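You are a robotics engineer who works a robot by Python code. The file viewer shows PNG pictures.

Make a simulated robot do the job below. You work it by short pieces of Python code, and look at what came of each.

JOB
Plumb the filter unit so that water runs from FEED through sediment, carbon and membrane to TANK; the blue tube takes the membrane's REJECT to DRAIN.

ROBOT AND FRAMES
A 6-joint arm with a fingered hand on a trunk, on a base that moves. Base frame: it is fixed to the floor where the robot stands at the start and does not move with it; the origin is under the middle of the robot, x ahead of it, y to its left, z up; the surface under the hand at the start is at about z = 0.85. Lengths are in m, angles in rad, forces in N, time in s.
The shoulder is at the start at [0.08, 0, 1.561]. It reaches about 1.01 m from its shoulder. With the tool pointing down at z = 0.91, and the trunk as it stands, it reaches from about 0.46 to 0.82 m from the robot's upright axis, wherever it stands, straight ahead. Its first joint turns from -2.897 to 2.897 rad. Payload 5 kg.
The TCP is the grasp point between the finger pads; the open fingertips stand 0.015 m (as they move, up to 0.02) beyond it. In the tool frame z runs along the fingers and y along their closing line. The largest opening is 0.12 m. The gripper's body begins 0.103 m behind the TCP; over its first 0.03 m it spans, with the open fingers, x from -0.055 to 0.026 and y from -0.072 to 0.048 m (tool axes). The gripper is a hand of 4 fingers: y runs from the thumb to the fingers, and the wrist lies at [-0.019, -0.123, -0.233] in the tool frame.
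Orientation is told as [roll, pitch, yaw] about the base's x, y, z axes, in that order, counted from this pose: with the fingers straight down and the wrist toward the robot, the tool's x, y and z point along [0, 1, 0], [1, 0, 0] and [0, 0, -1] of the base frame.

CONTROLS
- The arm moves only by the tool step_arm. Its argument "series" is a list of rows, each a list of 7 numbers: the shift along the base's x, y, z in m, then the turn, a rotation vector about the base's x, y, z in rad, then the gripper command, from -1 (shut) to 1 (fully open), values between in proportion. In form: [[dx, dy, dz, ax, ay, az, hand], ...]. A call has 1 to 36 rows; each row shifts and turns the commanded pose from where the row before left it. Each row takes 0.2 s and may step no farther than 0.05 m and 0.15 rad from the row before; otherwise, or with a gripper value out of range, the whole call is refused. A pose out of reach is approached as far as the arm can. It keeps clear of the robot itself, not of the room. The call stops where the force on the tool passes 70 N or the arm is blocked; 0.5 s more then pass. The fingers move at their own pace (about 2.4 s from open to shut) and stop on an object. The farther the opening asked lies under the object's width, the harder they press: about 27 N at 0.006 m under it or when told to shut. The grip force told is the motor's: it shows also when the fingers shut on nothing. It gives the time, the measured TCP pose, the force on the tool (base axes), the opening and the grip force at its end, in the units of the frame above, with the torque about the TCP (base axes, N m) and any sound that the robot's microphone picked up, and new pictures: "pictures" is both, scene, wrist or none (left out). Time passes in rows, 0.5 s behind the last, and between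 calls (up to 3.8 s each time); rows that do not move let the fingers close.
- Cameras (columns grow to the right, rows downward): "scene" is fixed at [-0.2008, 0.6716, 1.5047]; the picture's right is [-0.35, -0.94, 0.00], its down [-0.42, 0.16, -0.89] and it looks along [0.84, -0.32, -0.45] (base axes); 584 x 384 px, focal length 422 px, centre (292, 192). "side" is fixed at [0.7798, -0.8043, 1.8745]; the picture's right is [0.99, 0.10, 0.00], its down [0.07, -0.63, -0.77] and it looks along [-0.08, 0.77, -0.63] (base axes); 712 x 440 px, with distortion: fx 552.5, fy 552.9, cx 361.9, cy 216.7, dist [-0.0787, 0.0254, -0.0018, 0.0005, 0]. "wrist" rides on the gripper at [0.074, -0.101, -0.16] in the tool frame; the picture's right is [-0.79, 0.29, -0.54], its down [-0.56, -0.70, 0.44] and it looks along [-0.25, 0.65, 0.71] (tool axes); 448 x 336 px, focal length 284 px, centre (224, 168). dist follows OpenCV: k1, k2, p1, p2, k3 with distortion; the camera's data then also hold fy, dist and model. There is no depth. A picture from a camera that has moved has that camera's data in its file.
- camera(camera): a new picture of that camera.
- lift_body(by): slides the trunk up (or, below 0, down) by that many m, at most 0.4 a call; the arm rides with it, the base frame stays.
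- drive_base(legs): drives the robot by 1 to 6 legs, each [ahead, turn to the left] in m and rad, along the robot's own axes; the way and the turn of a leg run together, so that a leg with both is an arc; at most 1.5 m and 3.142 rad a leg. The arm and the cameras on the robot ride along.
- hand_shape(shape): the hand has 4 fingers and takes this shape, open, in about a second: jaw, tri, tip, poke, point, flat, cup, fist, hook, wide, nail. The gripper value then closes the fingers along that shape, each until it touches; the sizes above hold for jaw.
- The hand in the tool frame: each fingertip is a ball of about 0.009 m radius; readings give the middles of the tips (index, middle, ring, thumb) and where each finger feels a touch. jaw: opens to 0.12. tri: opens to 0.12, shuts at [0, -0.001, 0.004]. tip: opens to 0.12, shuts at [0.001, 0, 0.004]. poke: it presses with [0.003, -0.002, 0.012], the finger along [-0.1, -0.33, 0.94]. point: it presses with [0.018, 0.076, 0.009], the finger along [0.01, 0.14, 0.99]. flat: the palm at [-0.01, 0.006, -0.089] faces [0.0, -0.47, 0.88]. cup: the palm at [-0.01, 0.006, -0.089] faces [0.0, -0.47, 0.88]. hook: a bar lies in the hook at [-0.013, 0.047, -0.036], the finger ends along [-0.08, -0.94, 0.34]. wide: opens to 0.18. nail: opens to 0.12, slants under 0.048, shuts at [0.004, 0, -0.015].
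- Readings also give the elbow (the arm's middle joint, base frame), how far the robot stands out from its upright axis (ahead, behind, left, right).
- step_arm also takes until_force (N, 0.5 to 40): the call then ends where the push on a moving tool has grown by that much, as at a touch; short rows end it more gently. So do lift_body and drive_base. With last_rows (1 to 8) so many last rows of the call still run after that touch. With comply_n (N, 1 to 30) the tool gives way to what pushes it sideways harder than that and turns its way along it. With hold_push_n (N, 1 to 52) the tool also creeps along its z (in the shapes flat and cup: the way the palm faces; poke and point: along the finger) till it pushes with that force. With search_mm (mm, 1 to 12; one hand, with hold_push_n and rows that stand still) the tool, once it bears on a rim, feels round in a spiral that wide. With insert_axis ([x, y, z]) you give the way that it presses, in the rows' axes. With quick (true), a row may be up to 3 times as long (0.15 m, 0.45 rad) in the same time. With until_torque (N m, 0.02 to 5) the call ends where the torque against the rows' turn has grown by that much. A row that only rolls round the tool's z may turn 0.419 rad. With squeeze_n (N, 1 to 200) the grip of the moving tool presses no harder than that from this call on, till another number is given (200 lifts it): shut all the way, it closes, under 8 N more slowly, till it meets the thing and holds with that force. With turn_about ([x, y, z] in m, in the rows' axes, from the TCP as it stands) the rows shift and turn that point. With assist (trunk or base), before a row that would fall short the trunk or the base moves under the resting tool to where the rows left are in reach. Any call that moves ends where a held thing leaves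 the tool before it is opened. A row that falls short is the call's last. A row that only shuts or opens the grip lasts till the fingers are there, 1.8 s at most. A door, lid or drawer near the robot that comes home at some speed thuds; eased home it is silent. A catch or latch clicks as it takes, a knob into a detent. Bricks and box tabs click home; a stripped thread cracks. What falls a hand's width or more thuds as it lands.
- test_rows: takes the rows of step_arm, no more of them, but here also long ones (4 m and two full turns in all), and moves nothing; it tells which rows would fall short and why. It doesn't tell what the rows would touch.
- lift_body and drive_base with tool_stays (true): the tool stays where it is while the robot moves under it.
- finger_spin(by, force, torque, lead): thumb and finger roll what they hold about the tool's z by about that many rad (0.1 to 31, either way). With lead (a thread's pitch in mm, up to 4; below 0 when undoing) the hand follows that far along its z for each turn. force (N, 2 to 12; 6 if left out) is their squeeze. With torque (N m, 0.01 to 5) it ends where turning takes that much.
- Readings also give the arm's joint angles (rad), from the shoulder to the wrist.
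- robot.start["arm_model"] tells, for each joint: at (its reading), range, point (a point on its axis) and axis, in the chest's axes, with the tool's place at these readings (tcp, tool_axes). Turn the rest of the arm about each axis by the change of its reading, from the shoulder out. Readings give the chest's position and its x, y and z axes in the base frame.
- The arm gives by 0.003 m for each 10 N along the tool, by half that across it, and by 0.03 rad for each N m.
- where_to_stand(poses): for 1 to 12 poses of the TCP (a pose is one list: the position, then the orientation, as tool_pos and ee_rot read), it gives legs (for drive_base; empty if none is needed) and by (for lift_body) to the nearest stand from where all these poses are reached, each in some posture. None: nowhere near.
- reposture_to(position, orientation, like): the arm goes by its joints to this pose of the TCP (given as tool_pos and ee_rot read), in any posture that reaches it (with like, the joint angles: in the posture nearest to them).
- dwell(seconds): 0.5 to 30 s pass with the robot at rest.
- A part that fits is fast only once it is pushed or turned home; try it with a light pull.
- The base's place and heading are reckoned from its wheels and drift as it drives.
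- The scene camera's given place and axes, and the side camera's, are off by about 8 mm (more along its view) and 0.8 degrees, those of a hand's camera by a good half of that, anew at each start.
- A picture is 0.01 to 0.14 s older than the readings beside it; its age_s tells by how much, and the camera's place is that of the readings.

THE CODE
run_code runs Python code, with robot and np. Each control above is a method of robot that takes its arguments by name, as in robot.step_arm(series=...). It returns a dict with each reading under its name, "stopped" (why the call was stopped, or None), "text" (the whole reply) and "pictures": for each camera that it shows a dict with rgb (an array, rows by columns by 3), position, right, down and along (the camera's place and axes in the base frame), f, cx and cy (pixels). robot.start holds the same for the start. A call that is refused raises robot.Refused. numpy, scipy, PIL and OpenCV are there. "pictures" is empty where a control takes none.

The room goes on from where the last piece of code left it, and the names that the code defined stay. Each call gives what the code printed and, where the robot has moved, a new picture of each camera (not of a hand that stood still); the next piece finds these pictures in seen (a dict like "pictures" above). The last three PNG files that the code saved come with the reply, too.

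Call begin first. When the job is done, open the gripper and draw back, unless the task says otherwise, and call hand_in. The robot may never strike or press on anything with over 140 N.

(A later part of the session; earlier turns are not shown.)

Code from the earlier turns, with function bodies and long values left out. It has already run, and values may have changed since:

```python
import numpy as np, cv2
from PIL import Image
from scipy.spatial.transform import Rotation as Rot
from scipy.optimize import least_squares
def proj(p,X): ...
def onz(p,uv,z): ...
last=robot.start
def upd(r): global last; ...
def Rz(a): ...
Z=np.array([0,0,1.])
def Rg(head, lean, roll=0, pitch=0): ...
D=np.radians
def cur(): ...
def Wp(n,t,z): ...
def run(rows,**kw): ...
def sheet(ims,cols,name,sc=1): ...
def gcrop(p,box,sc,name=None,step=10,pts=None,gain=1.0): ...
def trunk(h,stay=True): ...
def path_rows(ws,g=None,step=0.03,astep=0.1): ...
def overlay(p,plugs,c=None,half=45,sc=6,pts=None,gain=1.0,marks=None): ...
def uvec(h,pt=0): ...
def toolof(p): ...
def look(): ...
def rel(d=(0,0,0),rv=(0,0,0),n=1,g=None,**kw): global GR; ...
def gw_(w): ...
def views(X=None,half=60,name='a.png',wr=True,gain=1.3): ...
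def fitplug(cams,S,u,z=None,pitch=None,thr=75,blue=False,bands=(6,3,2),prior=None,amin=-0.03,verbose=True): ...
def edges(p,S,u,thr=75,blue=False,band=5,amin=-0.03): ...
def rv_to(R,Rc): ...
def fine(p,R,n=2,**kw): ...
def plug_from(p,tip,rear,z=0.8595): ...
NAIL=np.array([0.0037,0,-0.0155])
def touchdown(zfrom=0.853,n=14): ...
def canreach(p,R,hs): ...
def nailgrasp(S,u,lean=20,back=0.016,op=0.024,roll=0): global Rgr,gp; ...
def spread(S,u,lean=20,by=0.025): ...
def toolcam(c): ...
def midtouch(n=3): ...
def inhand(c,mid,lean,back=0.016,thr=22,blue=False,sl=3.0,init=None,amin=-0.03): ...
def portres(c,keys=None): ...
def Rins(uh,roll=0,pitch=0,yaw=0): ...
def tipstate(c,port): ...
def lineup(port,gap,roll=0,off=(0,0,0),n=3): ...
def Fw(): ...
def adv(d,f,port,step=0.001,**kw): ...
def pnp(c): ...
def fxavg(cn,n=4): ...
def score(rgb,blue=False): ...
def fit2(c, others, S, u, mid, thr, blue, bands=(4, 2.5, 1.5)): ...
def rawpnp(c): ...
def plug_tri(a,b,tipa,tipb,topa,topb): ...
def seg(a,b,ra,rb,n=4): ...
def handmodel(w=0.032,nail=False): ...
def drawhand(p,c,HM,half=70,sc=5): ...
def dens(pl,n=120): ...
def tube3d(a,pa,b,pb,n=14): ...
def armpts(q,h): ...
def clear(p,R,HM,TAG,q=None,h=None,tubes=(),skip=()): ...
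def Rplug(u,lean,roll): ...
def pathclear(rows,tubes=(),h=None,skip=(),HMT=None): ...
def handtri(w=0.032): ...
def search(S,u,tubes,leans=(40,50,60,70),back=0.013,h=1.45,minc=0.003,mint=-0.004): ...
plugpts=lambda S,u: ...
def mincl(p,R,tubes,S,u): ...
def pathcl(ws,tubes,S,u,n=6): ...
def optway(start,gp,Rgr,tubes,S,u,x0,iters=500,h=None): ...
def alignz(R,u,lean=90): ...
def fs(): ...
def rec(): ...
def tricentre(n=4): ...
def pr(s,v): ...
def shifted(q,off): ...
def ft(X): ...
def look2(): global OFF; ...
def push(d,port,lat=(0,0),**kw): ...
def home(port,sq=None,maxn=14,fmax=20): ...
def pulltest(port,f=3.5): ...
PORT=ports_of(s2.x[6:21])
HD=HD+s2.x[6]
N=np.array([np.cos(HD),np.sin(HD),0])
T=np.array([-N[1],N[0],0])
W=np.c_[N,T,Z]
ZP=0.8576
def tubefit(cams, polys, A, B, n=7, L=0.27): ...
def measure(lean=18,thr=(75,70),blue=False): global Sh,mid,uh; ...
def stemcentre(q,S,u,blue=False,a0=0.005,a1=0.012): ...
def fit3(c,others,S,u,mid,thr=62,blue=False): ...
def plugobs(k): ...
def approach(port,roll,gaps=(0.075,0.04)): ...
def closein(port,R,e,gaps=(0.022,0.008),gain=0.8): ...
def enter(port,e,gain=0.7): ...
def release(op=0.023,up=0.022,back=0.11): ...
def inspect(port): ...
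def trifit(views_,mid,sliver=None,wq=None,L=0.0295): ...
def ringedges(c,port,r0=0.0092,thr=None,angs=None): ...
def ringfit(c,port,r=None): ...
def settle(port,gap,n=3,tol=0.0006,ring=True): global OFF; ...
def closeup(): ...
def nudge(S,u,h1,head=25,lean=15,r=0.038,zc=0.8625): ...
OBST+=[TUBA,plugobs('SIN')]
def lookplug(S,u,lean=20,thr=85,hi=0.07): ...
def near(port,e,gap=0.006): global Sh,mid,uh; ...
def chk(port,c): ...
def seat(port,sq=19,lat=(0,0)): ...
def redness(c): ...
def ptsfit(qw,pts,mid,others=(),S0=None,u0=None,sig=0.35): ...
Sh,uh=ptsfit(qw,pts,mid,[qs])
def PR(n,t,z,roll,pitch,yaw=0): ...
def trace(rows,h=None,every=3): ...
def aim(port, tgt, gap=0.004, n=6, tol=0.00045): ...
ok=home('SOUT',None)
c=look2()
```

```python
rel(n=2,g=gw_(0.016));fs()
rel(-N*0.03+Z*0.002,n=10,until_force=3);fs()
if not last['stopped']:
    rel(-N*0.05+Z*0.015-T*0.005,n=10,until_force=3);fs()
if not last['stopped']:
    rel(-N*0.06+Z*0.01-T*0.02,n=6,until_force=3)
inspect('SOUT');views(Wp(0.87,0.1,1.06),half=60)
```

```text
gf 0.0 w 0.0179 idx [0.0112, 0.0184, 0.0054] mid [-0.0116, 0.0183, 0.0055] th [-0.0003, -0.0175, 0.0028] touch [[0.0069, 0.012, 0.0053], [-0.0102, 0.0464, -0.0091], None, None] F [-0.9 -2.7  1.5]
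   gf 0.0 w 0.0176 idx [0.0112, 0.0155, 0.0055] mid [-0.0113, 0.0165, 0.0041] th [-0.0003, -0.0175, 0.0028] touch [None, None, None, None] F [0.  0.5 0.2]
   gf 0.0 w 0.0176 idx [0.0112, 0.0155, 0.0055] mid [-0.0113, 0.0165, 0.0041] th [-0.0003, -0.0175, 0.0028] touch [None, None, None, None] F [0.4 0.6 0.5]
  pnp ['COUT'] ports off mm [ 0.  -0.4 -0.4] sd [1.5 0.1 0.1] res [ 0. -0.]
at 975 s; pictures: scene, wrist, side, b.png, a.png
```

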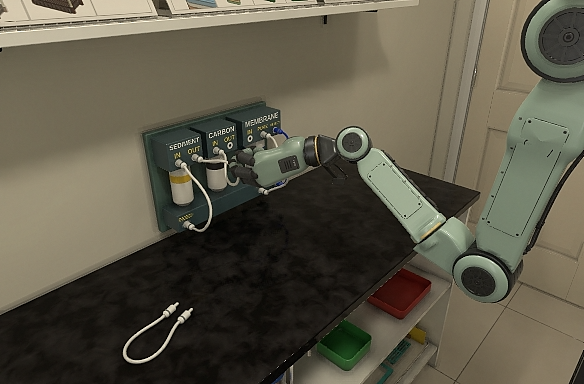

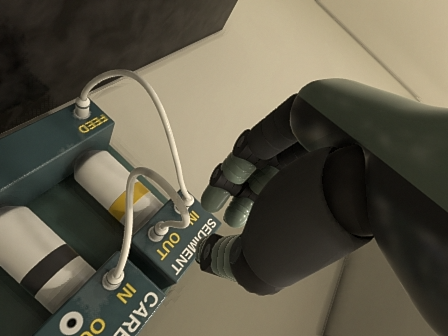

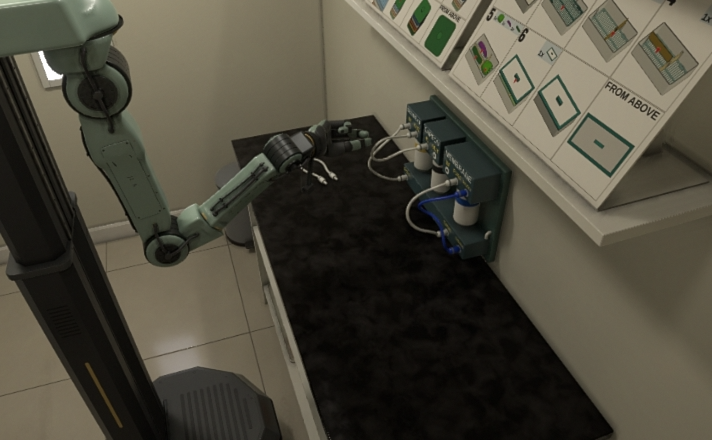

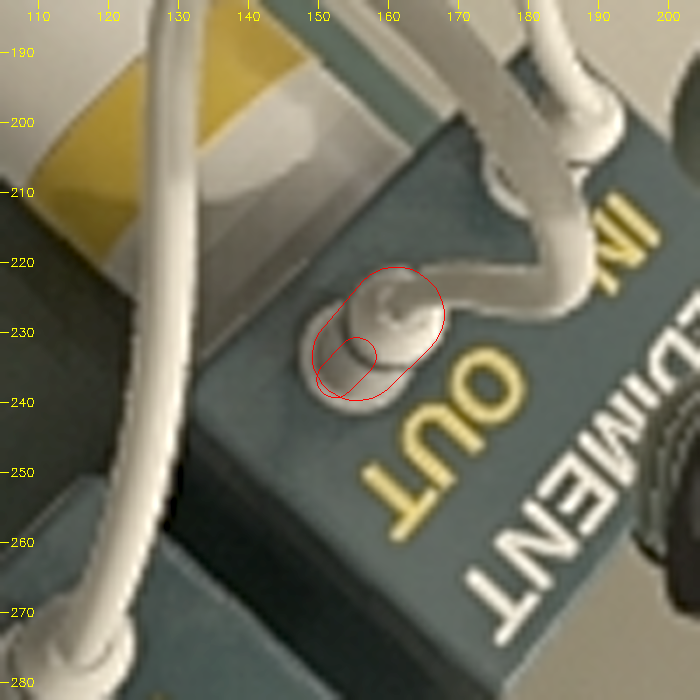

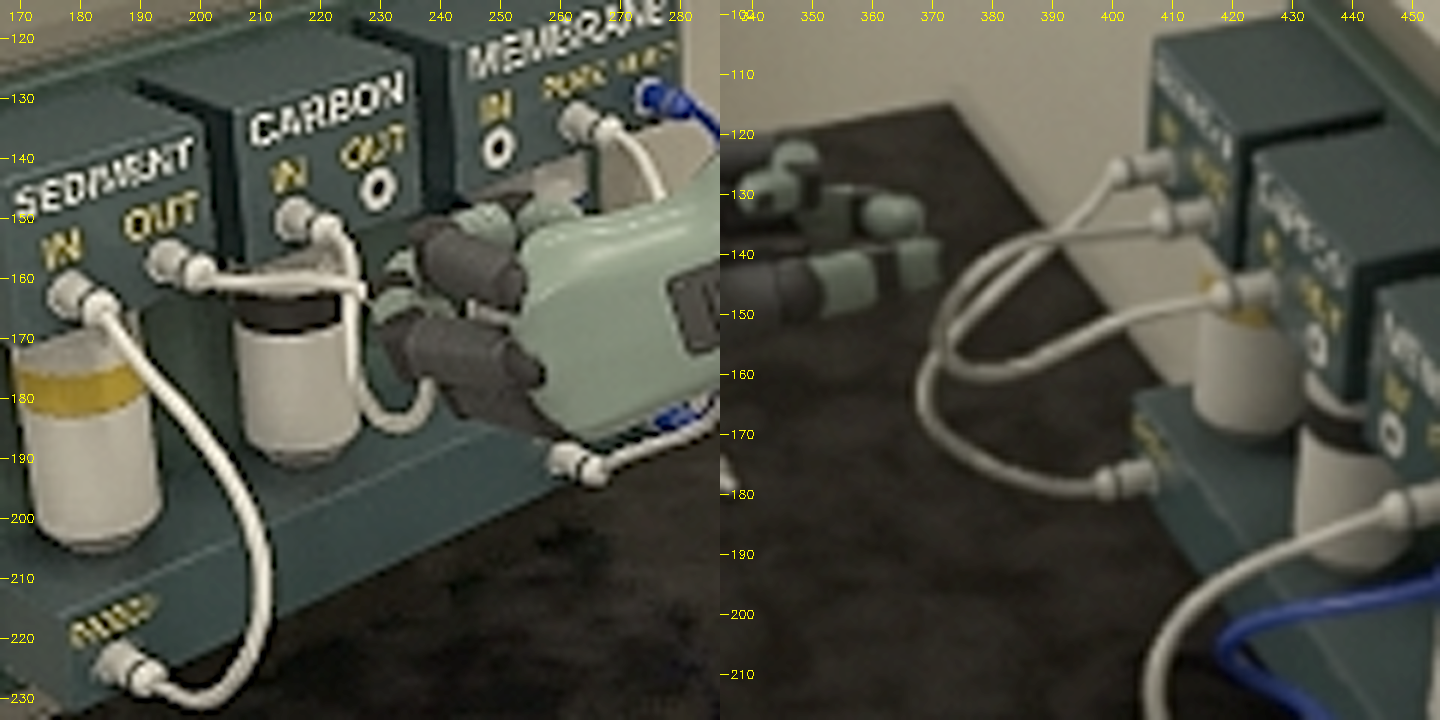

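```python
HM,TAG=handtri(0.018)
rows=path_rows([PR(0.73,0.10,1.11,-155,10,10),PR(0.71,0.12,1.05,-125,45,12),PR(0.69,0.17,1.0,-97,75,15),(0.68,0.22,0.98,106,0)],step=0.025,astep=0.1)
trace(rows,every=6)
if pathclear(rows,OBST):
    run(rows);upd(robot.hand_shape(shape='nail'));GR=1;rel(n=2,g=gw_(0.018))
sc_=fxavg('scene',4);sd_=fxavg('side',4)
sheet([gcrop(sc_,(170,135,260,205),8,gain=1.3),gcrop(sd_,(355,115,445,185),8,gain=1.3)],2,'a.png')
Image.fromarray(gcrop(sc_,(110,290,210,370),8,gain=1.3)).save('b.png')
```

```text
0 [0.782 0.111 1.126] [-0.01 -0.02  2.19  0.72 -0.98 -2.24] dq 0.08
6 [0.737 0.102 1.112] [ 0.17 -0.12  2.15  1.22 -0.99 -2.13] dq 0.08
12 [0.717 0.112 1.072] [ 0.11 -0.14  2.21  0.95 -0.98 -1.43] dq 0.14
18 [0.701 0.141 1.029] [-0.07 -0.1   2.24  0.46 -1.12 -0.6 ] dq 0.15
24 [0.683 0.203 0.987] [-0.38  0.08  2.13 -0.02 -1.49  0.06] dq 0.09
25 [0.68 0.22 0.98] [-0.45  0.13  2.08 -0.1  -1.57  0.13] dq 0.08
  rows 26 env 0.115 table:idx@25 tube 0.090 ring@25 margin 0.33 [-0.45  0.13  2.08 -0.1  -1.57  0.13]
at 984 s; pictures: scene, wrist, side, a.png, b.png
```

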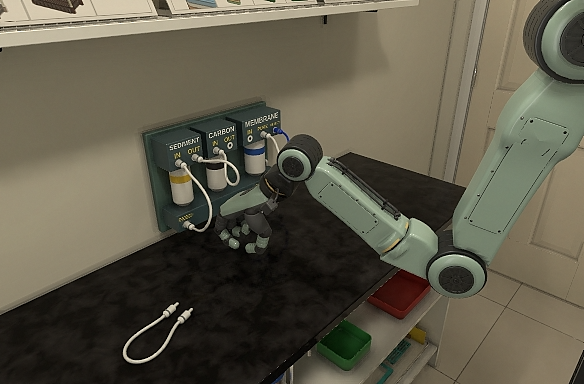

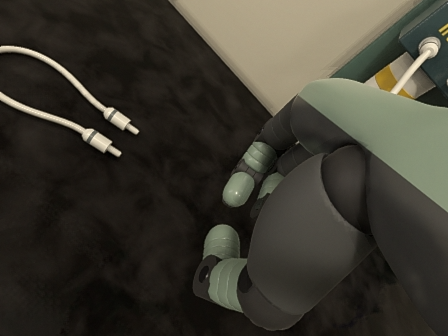

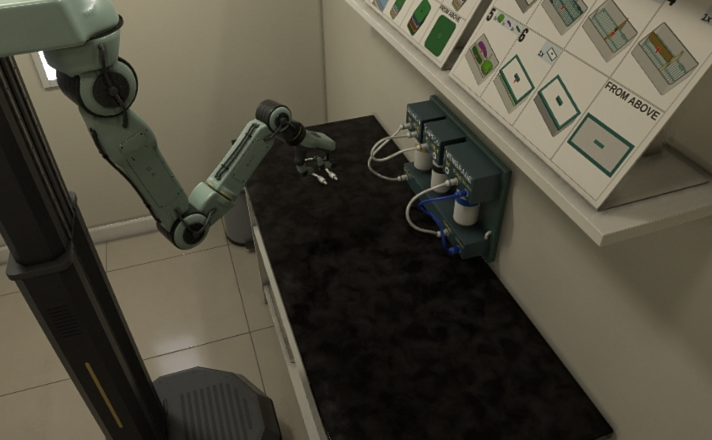

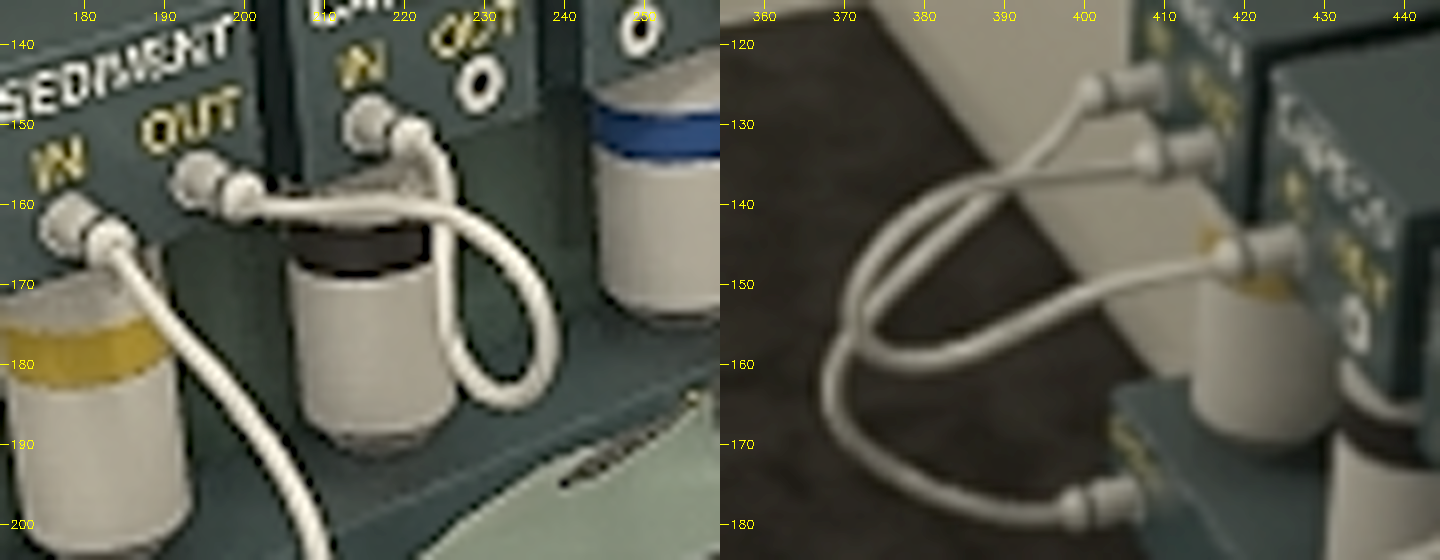

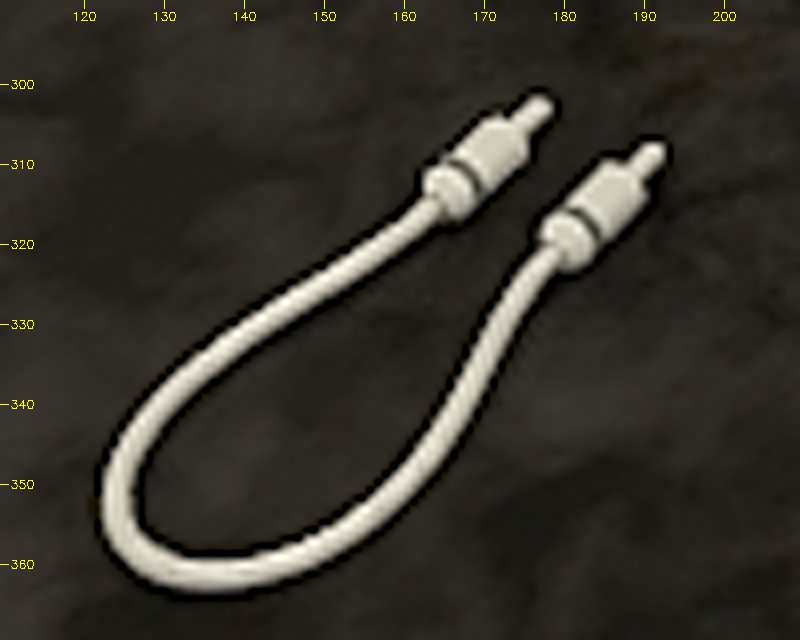

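```python
polys=[[(222,152),(224.5,157),(225,165),(225.3,174),(227.5,181),(232,184),(236.5,181),(237.5,175),(234,167),(227,162),(217,160.3),(208,160.5),(201.5,160)],
       [(416,147),(406,149.5),(396,154),(387,158),(380,159.3),(374,158),(371.2,153),(373,146),(378,141),(386,137.7),(395,136.3),(402,135.5),(407,135)]]
TUBB=tubefit([sc_,sd_],polys,PORT['CIN']-0.028*N,PORT['SOUT']-0.026*N,n=8);print(np.round(TUBB[::8]@W,3))
OBST+=[TUBB,plugobs('SOUT')]
pl=[(163.5,315),(155,322),(146,327.5),(137,333),(130,339),(125.5,346),(124.3,353),(127,359),(136,361.3),(147,359),(156,354),(163,346.5),(168,338),(172,330),(178,321.5)]
T1=np.array([onz(sc_,uv,0.854) for uv in pl]);print(np.round(T1@W,3)[:,:2].tolist(),np.linalg.norm(np.diff(T1,axis=0),axis=1).sum())
T1d=dens(T1,100);HM,TAG=handmodel(0.016,nail=True)
for i in (18,22,26,30):
    d=T1d[i+1]-T1d[i-1];hh=np.degrees(np.arctan2(d@T,d@N));R=Rg(HD+D(hh),0);p=T1d[i]-R@NAIL
    print(i,np.round(T1d[i]@W,3),round(hh),clear(p,R,HM,TAG,None,None,[T1d[45:]],skip=('table',))[1],canreach(p,R,[1.3,1.36,1.44]))
```

```text
len 0.284 rms 0.19
[[0.918 0.074 1.1  ]
 [0.893 0.086 1.092]
 [0.875 0.102 1.075]
 [0.854 0.114 1.059]
 [0.826 0.119 1.057]
 [0.809 0.119 1.078]
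 [0.814 0.119 1.102]
 [0.84  0.126 1.112]
 [0.868 0.133 1.111]
 [0.895 0.139 1.104]]
[[0.766, 0.381], [0.761, 0.405], [0.761, 0.426], [0.761, 0.447], [0.757, 0.465], [0.746, 0.48], [0.732, 0.49], [0.714, 0.494], [0.696, 0.485], [0.686, 0.468], [0.684, 0.449], [0.69, 0.43], [0.702, 0.411], [0.715, 0.393], [0.727, 0.371]] 0.28656173327542833
18 [0.761 0.433 0.854] 90 (np.float64(0.007927112655314664), np.str_('th')) [(1.3, np.float64(0.54)), (1.36, np.float64(0.69)), (1.44, np.float64(0.9))]
22 [0.761 0.445 0.854] 92 (np.float64(0.013403069224614868), np.str_('th')) [(1.3, np.float64(0.56)), (1.36, np.float64(0.7)), (1.44, np.float64(0.92))]
26 [0.759 0.456 0.854] 104 (np.float64(0.013825479647549068), np.str_('th')) [(1.3, np.float64(0.63)), (1.36, np.float64(0.78)), (1.44, np.float64(0.96))]
30 [0.755 0.467 0.854] 123 (np.float64(0.015132788301857197), np.str_('th')) [(1.3, np.float64(0.7)), (1.36, np.float64(0.85)), (1.44, np.float64(0.97))]
at 984 s; pictures: none, as the robot has not moved
```

```python
X=T1d[21].copy();R=Rg(HD+D(92),0);p=X-R@(NAIL+[0,-0.001,0])
rows=path_rows([(p+[0,0,0.06],R),(p+[0,0,0.03],R)],step=0.025)
if pathclear(rows,OBST):
    run(rows);upd(robot.dwell(seconds=0.5));c=look()
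    Image.fromarray(overlay(c,[],c=(205,215),half=70,sc=5,gain=1.2,marks=proj(c,T1d[5:40:3]))).save('a.png')
```

```text
rows 12 env 0.023 table:th@11 tube 0.085 ring@1 margin 0.47 [-0.77  0.56  1.08 -0.46 -1.17  0.82]
at 988 s; pictures: scene, wrist, side, a.png
```

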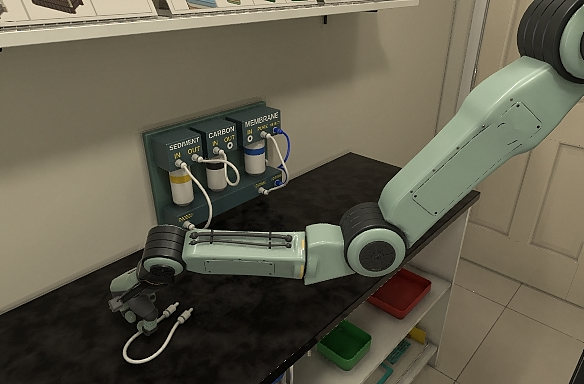

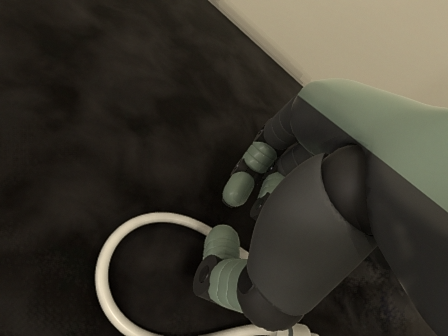

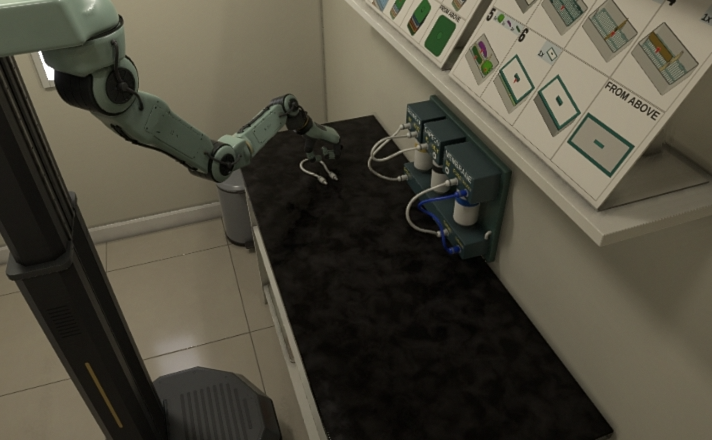

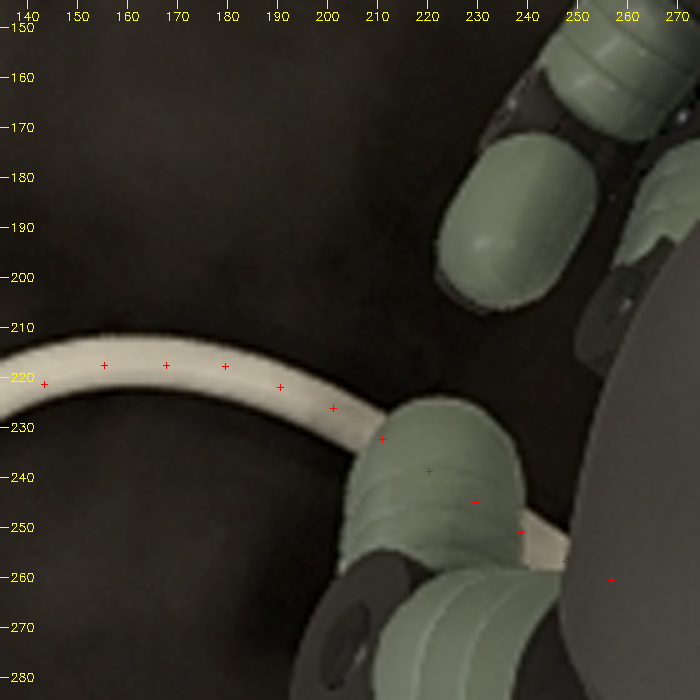

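```python
fine(p+[0,0,0.014],R,n=3,until_force=3);touchdown()
rel(n=4,g=-1,squeeze_n=8,hold_push_n=2);fs();rel([0,0,0.007],n=4);fs();c1=look()
p0,R0_=cur();z0=p0[2];C=Wp(0.768,0.368,z0)
ws=[(C+Rz(D(a))@(p0-C)+Wp(-0.01,-0.03,0)*a/88,Rz(D(a))@R0_) for a in (22,44,66,88)]
rows=path_rows(ws,step=0.008,astep=0.06)
if pathclear(rows,OBST,skip=('table',)):
    run(rows);fs()
sheet([c1,look()],2,'b.png',sc=1.4)
```

```text
STOPPED stopped in row 12: the force on the tool changed by as much as was asked; the commanded pose now lies on the row's line, as far along as the tool got
  touch [[0.0091, 0.013, -0.0056], None, None, None] z 0.8452
   gf 7.6 w 0.0001 idx [0.0063, 0.0071, -0.0138] mid [-0.0113, -0.0035, -0.0695] th [0.0037, -0.0132, -0.0161] touch [[0.0099, 0.0054, -0.0063], None, None, [-0.0015, -0.0033, -0.0046]] F [0.7 0.1 2.2]
   gf 8.1 w 0.0001 idx [0.0051, 0.0071, -0.0131] mid [-0.0114, -0.0017, -0.069] th [0.0037, -0.0132, -0.0161] touch [None, None, None, None] F [-0.8 -0.2  0.9]
  rows 28 env 0.186 heads:wrist@27 tube 0.083 wrist@27 margin 0.57 [-0.41  0.39  1.31  0.59 -1.44 -1.17]
   gf 8.3 w 0.0001 idx [0.0051, 0.0071, -0.0131] mid [-0.0114, -0.0017, -0.069] th [0.0037, -0.0132, -0.0161] touch [None, None, None, None] F [-0.7 -0.6  0.1]
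at 1002 s; pictures: scene, wrist, side, b.png
```

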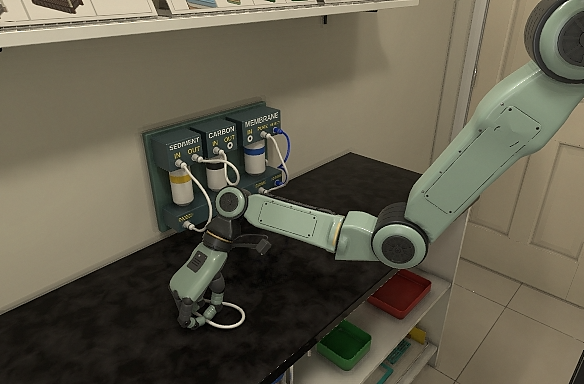

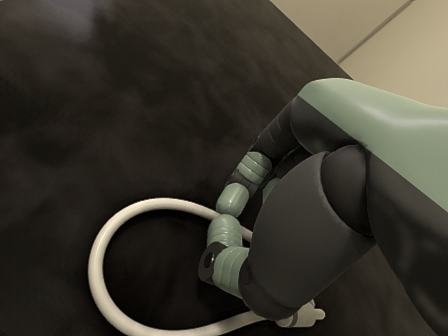

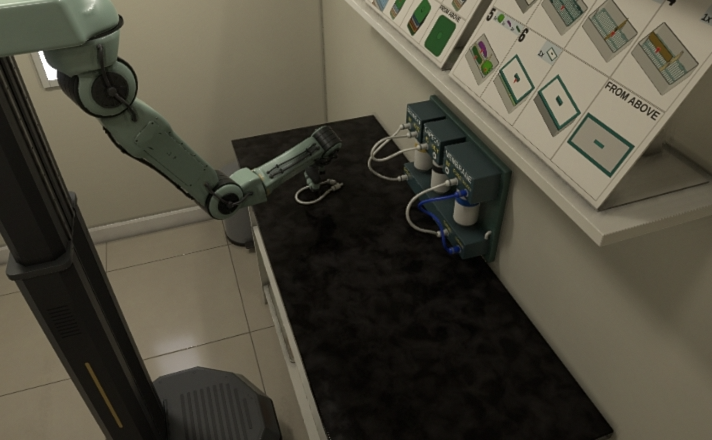

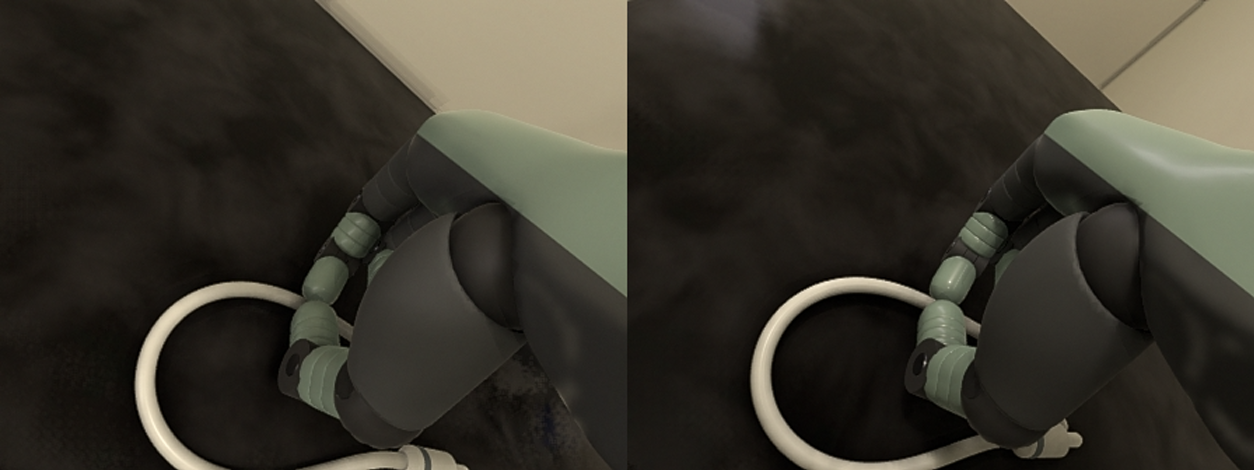

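```python
p0,R0_=cur()
ws=[(p0+Wp(0,-0.12,0),R0_),(p0+Wp(0,-0.06,0),Rz(D(6))@R0_)]
rows=path_rows(ws,step=0.008,astep=0.06)
if pathclear(rows,OBST,skip=('table',)):
    run(rows);c1=look();rel([0,0,-0.005],n=3,until_force=2.5);rel(n=2,g=gw_(0.02));rel([0,0,0.05],n=5)
    rows=path_rows([(0.66,0.24,0.95,120,0),(0.68,0.22,0.95,60,10)],step=0.025)
    if pathclear(rows,OBST): run(rows)
    upd(robot.dwell(seconds=1));views(Wp(0.72,0.25,0.86),half=50)
```

```text
rows 23 env 0.172 heads:wrist@22 tube 0.037 wrist@20 margin 0.41 [-0.3   0.37  1.33  0.63 -1.56 -1.33]
  rows 23 env 0.056 table:th@0 tube 0.059 wrist@0 margin 0.37 [-0.61  0.11  1.98 -0.51 -1.63  1.04]
at 1016 s; pictures: scene, wrist, side, a.png
```

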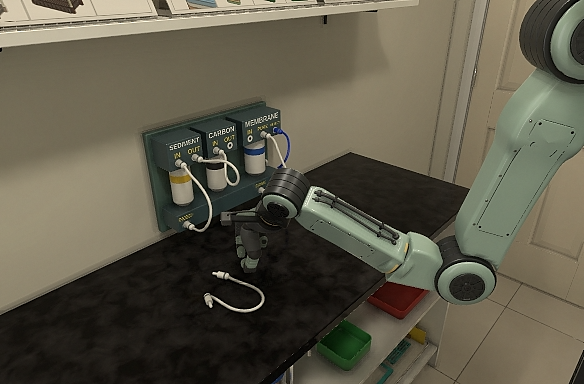

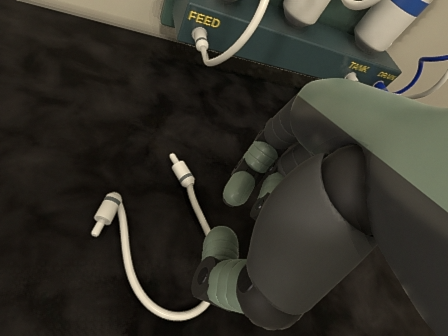

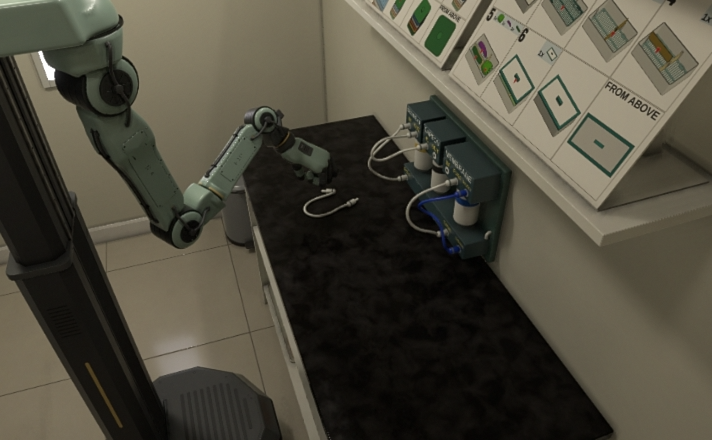

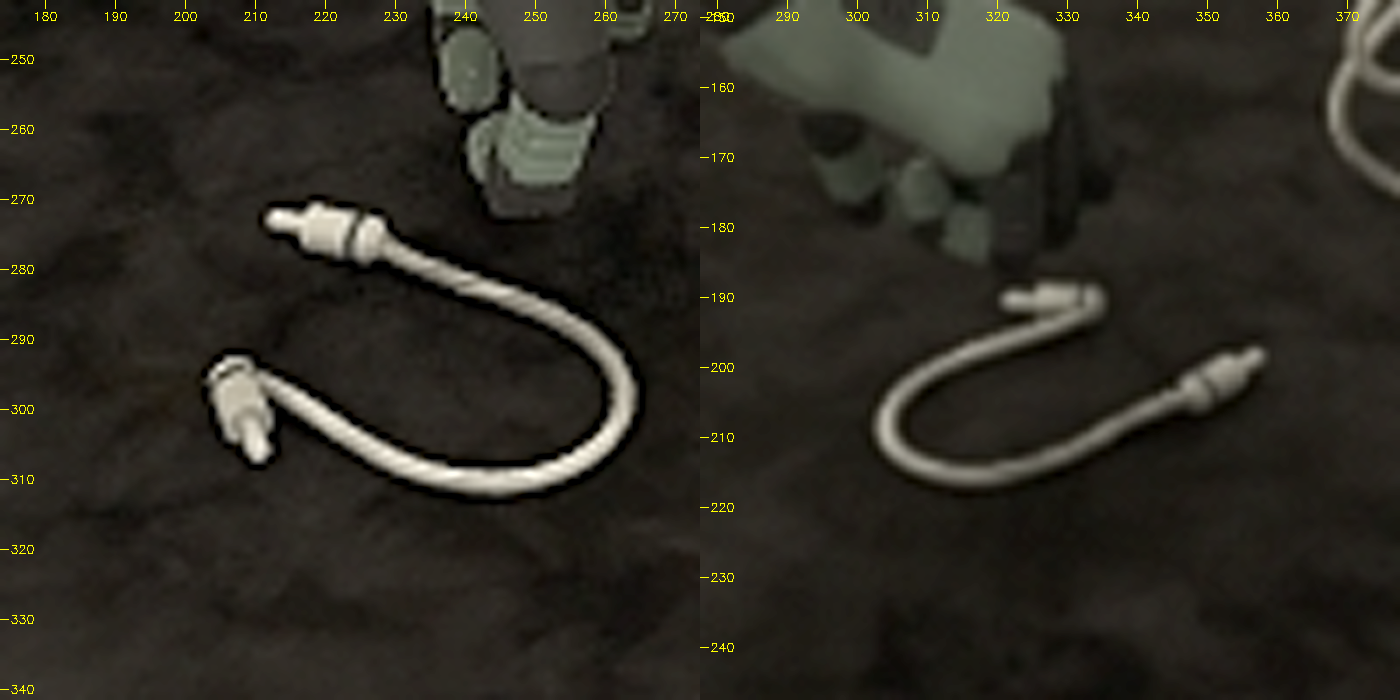

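```python
from scipy.interpolate import CubicSpline
from scipy.optimize import minimize
rest=np.array([[0.7625,0.3818]]+(T1@W)[1:-1,:2].tolist()+[[0.7232,0.371]])
sl=np.r_[0,np.cumsum(np.linalg.norm(np.diff(rest,axis=0),axis=1))];cs=CubicSpline(sl/sl[-1],rest)
NS=20;P2=cs(np.linspace(0,1,NS+1));hdg=np.unwrap(np.arctan2(*np.diff(P2,axis=0).T[::-1]))
hdg=np.r_[D(106),hdg];k0=np.diff(hdg);k0=(k0+np.r_[k0[0],k0[1:][::-1]])/2;print(np.round(np.degrees(k0)),np.degrees(k0.sum()))
def rod(root,roll,chir,L,lam,mp,gj=0.75,zmin=0.891,it=600):
    # chir=+1: like the earlier tubes (curving to the right seen along the plug)
    ds=L/NS;th0=np.zeros((NS,3));th0[:,2]=chir*k0;th=th0*0.3;Rr=Rot.from_rotvec([D(roll),0,0]).as_matrix()@np.diag([-1.,-1,1]);Fz=0
    for _ in range(it):
        Rs=[];Rc=Rr;Pp=[np.array(root,float)]
        for M_ in Rot.from_rotvec(th).as_matrix(): Rc=Rc@M_;Rs.append(Rc);Pp.append(Pp[-1]+ds*Rc[:,0])
        Pp=np.array(Pp);cen=(Pp[1:]+Pp[:-1])/2;Fz=max(0,Fz+0.15*(zmin-Pp[-1,2]))
        Mo=np.array([np.cross((cen[i:]-Pp[i]).sum(0)*ds+(Pp[-1]-Pp[i])*(mp-Fz),[0,0,-1.]) for i in range(NS)])
        tg=th0+np.einsum('nji,nj->ni',np.array(Rs),Mo)*ds/lam**3/np.array([gj,1,1]);th+=0.04*(tg-th)
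    return Pp
obsP=np.array([[0.918,-0.097,1.1],[0.894,-0.091,1.09],[0.874,-0.081,1.076],[0.855,-0.071,1.058],[0.839,-0.067,1.037],[0.827,-0.07,1.014],[0.823,-0.078,0.988],[0.826,-0.088,0.962],[0.834,-0.097,0.938],[0.842,-0.107,0.915],[0.848,-0.1167,0.894]])
for lam in (0.06,0.075,0.09):
    for mp in (0.1,0.25):
        Pp=rod(obsP[0],-15,1,0.267,lam,mp,it=300);print(lam,mp,'rms %.4f'%np.sqrt(((Pp[::2]-obsP)**2).sum(1).mean()),np.round(Pp[[10,16,20]],3).tolist())
```

```text
[-13.  -8.  -4.   0.   6.  12.  17.  18.  18.  23.  30.  23.  18.  18.  17.  12.   6.   0.  -4.  -8.] 178.68463202753478
0.06 0.1 rms 0.0483 [[0.882, -0.068, 0.981], [0.88, -0.115, 0.92], [0.88, -0.16, 0.891]]
0.06 0.25 rms 0.0483 [[0.882, -0.068, 0.981], [0.88, -0.115, 0.92], [0.88, -0.16, 0.891]]
0.075 0.1 rms 0.0339 [[0.86, -0.062, 0.992], [0.872, -0.104, 0.928], [0.889, -0.138, 0.891]]
0.075 0.25 rms 0.0339 [[0.86, -0.062, 0.992], [0.872, -0.104, 0.928], [0.889, -0.138, 0.891]]
0.09 0.1 rms 0.0220 [[0.841, -0.063, 1.005], [0.861, -0.1, 0.94], [0.887, -0.125, 0.901]]
0.09 0.25 rms 0.0230 [[0.845, -0.061, 1.001], [0.862, -0.096, 0.933], [0.883, -0.12, 0.891]]
at 1016 s; pictures: none, as the robot has not moved
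```

```python
def res_(x): return (rod(obsP[0],-15,x[2],0.267,x[0],abs(x[1]),gj=abs(x[3]),it=250)[::2]-obsP).ravel()*100
s_=least_squares(res_,[0.11,0.25,0.9,0.75],diff_step=0.02,x_scale=[0.01,0.05,0.1,0.2],max_nfev=12);xr=s_.x;print(xr,'rms',np.sqrt((s_.fun**2).mean()*3)/100)
def desc(Pp):
    d=Pp[-6]-Pp[-1];return 'belly %s end %s lean heading %.0f angle %.0f'%(np.round(Pp[11],3),np.round(Pp[-1],3),np.degrees(np.arctan2(d[1],d[0]))%360,np.degrees(np.arccos(d[2]/np.linalg.norm(d))))
print('obs PURE',desc(dens(obsP,21)))
print('CIN',desc(rod((0.918,0.074,1.1),0,xr[2],0.285,xr[0],abs(xr[1]),abs(xr[3]),zmin=0.885)))
for ch in (1,-1):
    for ro in (0,20,35): print('COUT',ch,ro,desc(rod((0.918,0.026,1.1),ro,ch*xr[2],0.285,xr[0],abs(xr[1]),abs(xr[3]),zmin=0.888)))
for ch in (1,-1): print('MIN',ch,desc(rod((0.918,-0.047,1.1),-15,ch*xr[2],0.285,xr[0],abs(xr[1]),abs(xr[3]),zmin=0.888)))
```

```text
[0.1684 0.896  0.6763 0.7086] rms 0.0021979008924110643
obs PURE belly [ 0.825 -0.074  1.002] end [ 0.848 -0.117  0.894] lean heading 127 angle 28
CIN belly [0.815 0.097 1.   ] end [0.846 0.054 0.885] lean heading 134 angle 28
COUT 1 0 belly [0.813 0.048 1.003] end [0.845 0.004 0.888] lean heading 134 angle 29
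COUT 1 20 belly [0.812 0.046 1.005] end [0.848 0.012 0.888] lean heading 144 angle 27
COUT 1 35 belly [0.811 0.043 1.006] end [0.85  0.017 0.888] lean heading 152 angle 25
COUT -1 0 belly [0.813 0.004 1.003] end [0.845 0.048 0.888] lean heading 226 angle 29
COUT -1 20 belly [0.814 0.003 0.999] end [0.84  0.058 0.888] lean heading 236 angle 32
COUT -1 35 belly [0.816 0.003 0.996] end [0.834 0.067 0.888] lean heading 245 angle 35
MIN 1 belly [ 0.814 -0.024  1.   ] end [ 0.841 -0.076  0.888] lean heading 126 angle 31
MIN -1 belly [ 0.812 -0.067  1.005] end [ 0.848 -0.032  0.888] lean heading 218 angle 27
at 1016 s; pictures: none, as the robot has not moved
```

```python
sc_=fxavg('scene',3);c=look()
pl=[(229,276.5),(240,281.5),(252,285.7),(260,291),(262.6,298),(258,306),(250,310),(240,310.5),(230,307.8),(220,302),(210,295.5)]
T1d=dens(np.array([onz(sc_,uv,0.854) for uv in pl]),100);print(np.round(T1d[::9]@W,3)[:,:2].tolist())
Sr,ur=plug_from(c,(171,154),(191,185),z=ZP);Sr,ur,E=fitplug([c],Sr,ur,z=ZP,pitch=0,bands=(5,3,2))
Sv,uv_=plug_from(c,(94,236),(117,194),z=ZP);Sv,uv_,E=fitplug([c],Sv,uv_,z=ZP,pitch=0,bands=(5,3,2))
HM,TAG=handmodel(0.016,nail=True)
for i in (66,70,74,78,82):
    d=T1d[i+2]-T1d[i-2];hh=np.degrees(np.arctan2(d@T,d@N));R=Rg(HD+D(hh),0);p=T1d[i]-R@NAIL
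    print(i,np.round(T1d[i]@W,3),round(hh),clear(p,R,HM,TAG,None,None,[T1d[:40]],skip=('table',))[1],clear(p,R,HM,TAG,None,None,[np.array([Sv+a*uv_ for a in np.linspace(-0.024,0.015,8)])],skip=('table',))[1],canreach(p,R,[1.44,1.5,1.55]))
Image.fromarray(overlay(c,[(Sr,ur),(Sv,uv_)],c=(150,240),half=95,sc=4,gain=1.2,marks=proj(c,T1d[::4]))).save('a.png')
```

```text
[[0.764, 0.201], [0.739, 0.196], [0.714, 0.191], [0.689, 0.186], [0.664, 0.189], [0.645, 0.204], [0.637, 0.228], [0.646, 0.251], [0.667, 0.265], [0.692, 0.271], [0.717, 0.273], [0.743, 0.275]]
fit n [159] rms 0.26 S [0.7887 0.2161 0.8576] head 24.1 pitch 0.0
fit n [201] rms 0.24 S [0.7228 0.2925 0.8576] head 156.1 pitch -0.0
66 [0.652 0.257 0.854] 43 (np.float64(0.02001706221217702), np.str_('ring')) (np.float64(0.057026615912467694), np.str_('idx')) [(1.44, np.float64(0.28)), (1.5, np.float64(0.42)), (1.55, np.float64(0.55))]
70 [0.662 0.263 0.854] 23 (np.float64(0.02523377011822521), np.str_('mid')) (np.float64(0.044593767438637), np.str_('th')) [(1.44, np.float64(0.12)), (1.5, np.float64(0.28)), (1.55, np.float64(0.43))]
74 [0.672 0.267 0.854] 23 (np.float64(0.026620669503959506), np.str_('ring')) (np.float64(0.03323644306688912), np.str_('th')) [(1.44, np.float64(0.14)), (1.5, np.float64(0.3)), (1.55, np.float64(0.46))]
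78 [0.683 0.27  0.854] 6 (np.float64(0.03347458546514828), np.str_('mid')) (np.float64(0.015421893786241623), np.str_('th')) [(1.44, np.float64(0.07)), (1.5, np.float64(0.26)), (1.55, None)]
82 [0.694 0.271 0.854] 6 (np.float64(0.03303731974871911), np.str_('idx')) (np.float64(0.004062312002214801), np.str_('th')) [(1.44, np.float64(0.09)), (1.5, np.float64(0.29)), (1.55, None)]
at 1016 s; pictures: a.png
```

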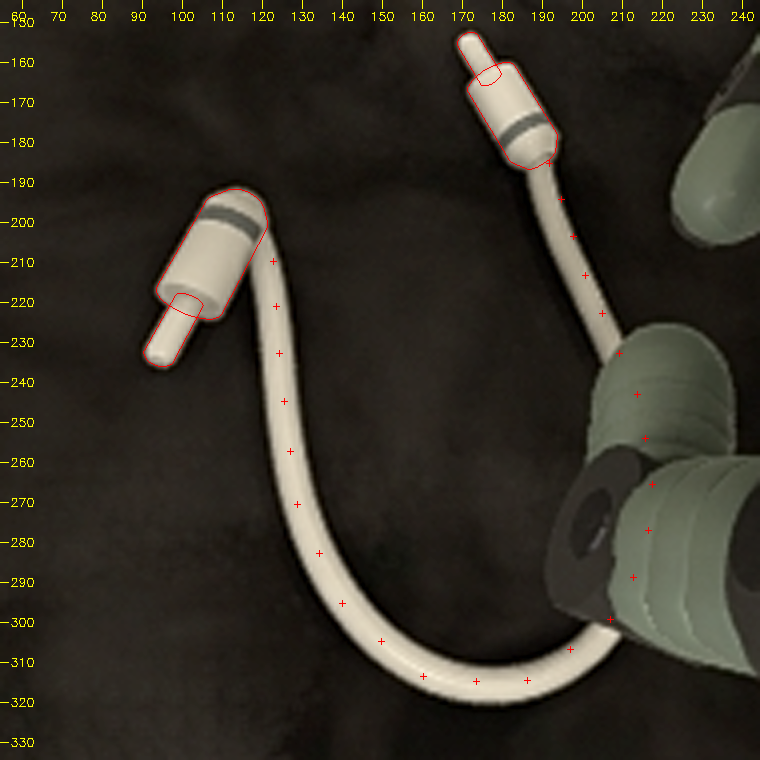

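```python
trunk(1.5);X=T1d[77].copy();R=Rg(HD+D(14),D(3));p=X-R@(NAIL+[0,-0.001,0])
rows=path_rows([(p+[0,0,0.07],R),(p+[0,0,0.025],R)],step=0.02)
if pathclear(rows,OBST):
    run(rows);fine(p+[0,0,0.014],R,n=3,until_force=3);c0=look();touchdown()
    rel(n=4,g=-1,squeeze_n=6,hold_push_n=2);fs();rel([0,0,0.007],n=4);fs();c1=look()
    sheet([overlay(x,[],c=(200,215),half=90,sc=3,gain=1.3) for x in (c0,c1)],2,'b.png')
```

```text
rows 12 env 0.017 table:th@11 tube 0.095 idx@0 margin 0.09 [-0.76  0.45  1.09 -0.59 -1.8   2.04]
STOPPED stopped in row 14: the force on the tool changed by as much as was asked; the commanded pose now lies on the row's line, as far along as the tool got
  touch [[0.0089, 0.014, -0.0067], None, None, [-0.002, -0.0127, -0.0057]] z 0.8434
   gf 6.8 w 0.0 idx [0.0063, 0.0066, -0.0141] mid [-0.011, -0.005, -0.0624] th [0.0027, -0.0124, -0.0159] touch [None, None, None, [-0.0028, -0.0047, -0.0053]] F [-0.2  0.   2.6]
   gf 5.6 w 0.0 idx [0.0063, 0.0066, -0.0141] mid [-0.0112, -0.0028, -0.0691] th [0.0027, -0.0124, -0.0159] touch [None, None, None, None] F [ 0.1 -0.2 -0.4]
at 1028 s; pictures: scene, wrist, side, b.png
```

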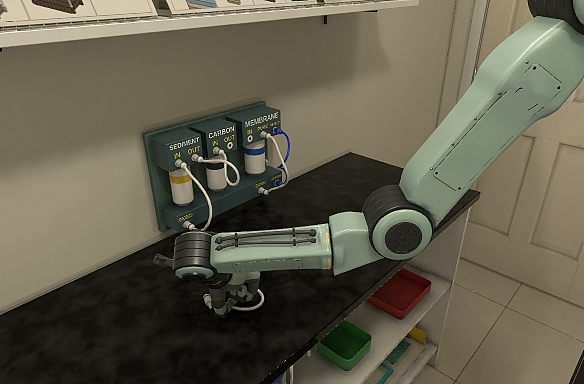

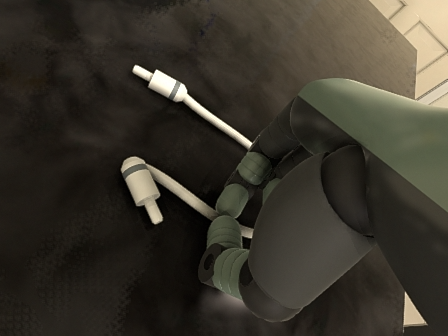

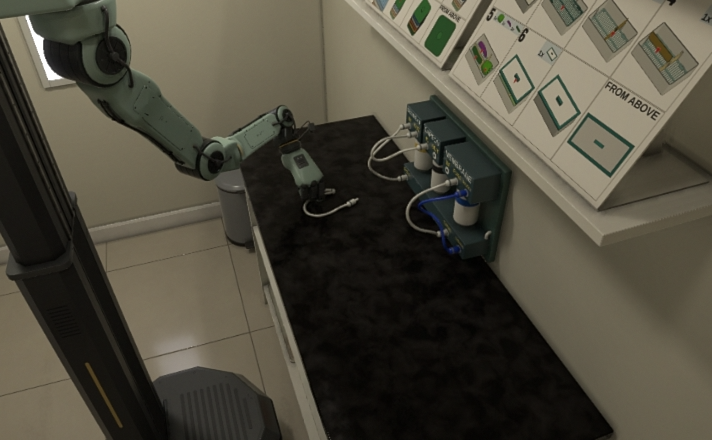

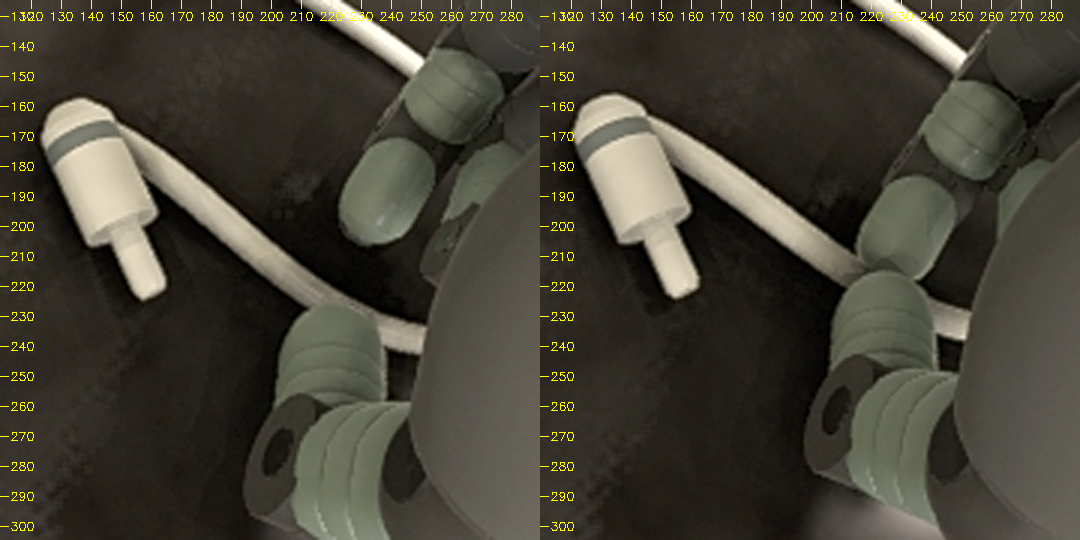

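```python
p0,R0_=cur();Xn=p0+R0_@NAIL;nl=np.cross(Z,uvec(HD+D(11)));Cc=Xn-0.083*nl
def arcp(a,ro,ex=0.012):
    R=Rg(HD+D(14),D(8),D(ro));X=Cc+0.083*(np.cos(D(a))*nl+np.sin(D(a))*Z)-nl*ex*a/180;return (X-R@NAIL,R)
rows=path_rows([arcp(20,3),arcp(45,18),arcp(70,35),arcp(95,50),arcp(120,50)],step=0.008,astep=0.06)
if pathclear(rows,OBST,skip=('table',)):
    run(rows);fs();upd(robot.dwell(seconds=0.5));views(Wp(0.71,0.18,0.89),half=50)
```

```text
rows 24 env 0.153 heads:cam@23 tube 0.030 cam@23 margin 0.18 [-0.09  0.2   1.67  0.24 -1.79  1.58]
   gf 5.9 w 0.0 idx [0.0063, 0.0066, -0.0141] mid [-0.0112, -0.0028, -0.0691] th [0.0027, -0.0124, -0.0159] touch [None, None, None, None] F [0.3 0.5 0.2]
at 1034 s; pictures: scene, wrist, side, a.png
```

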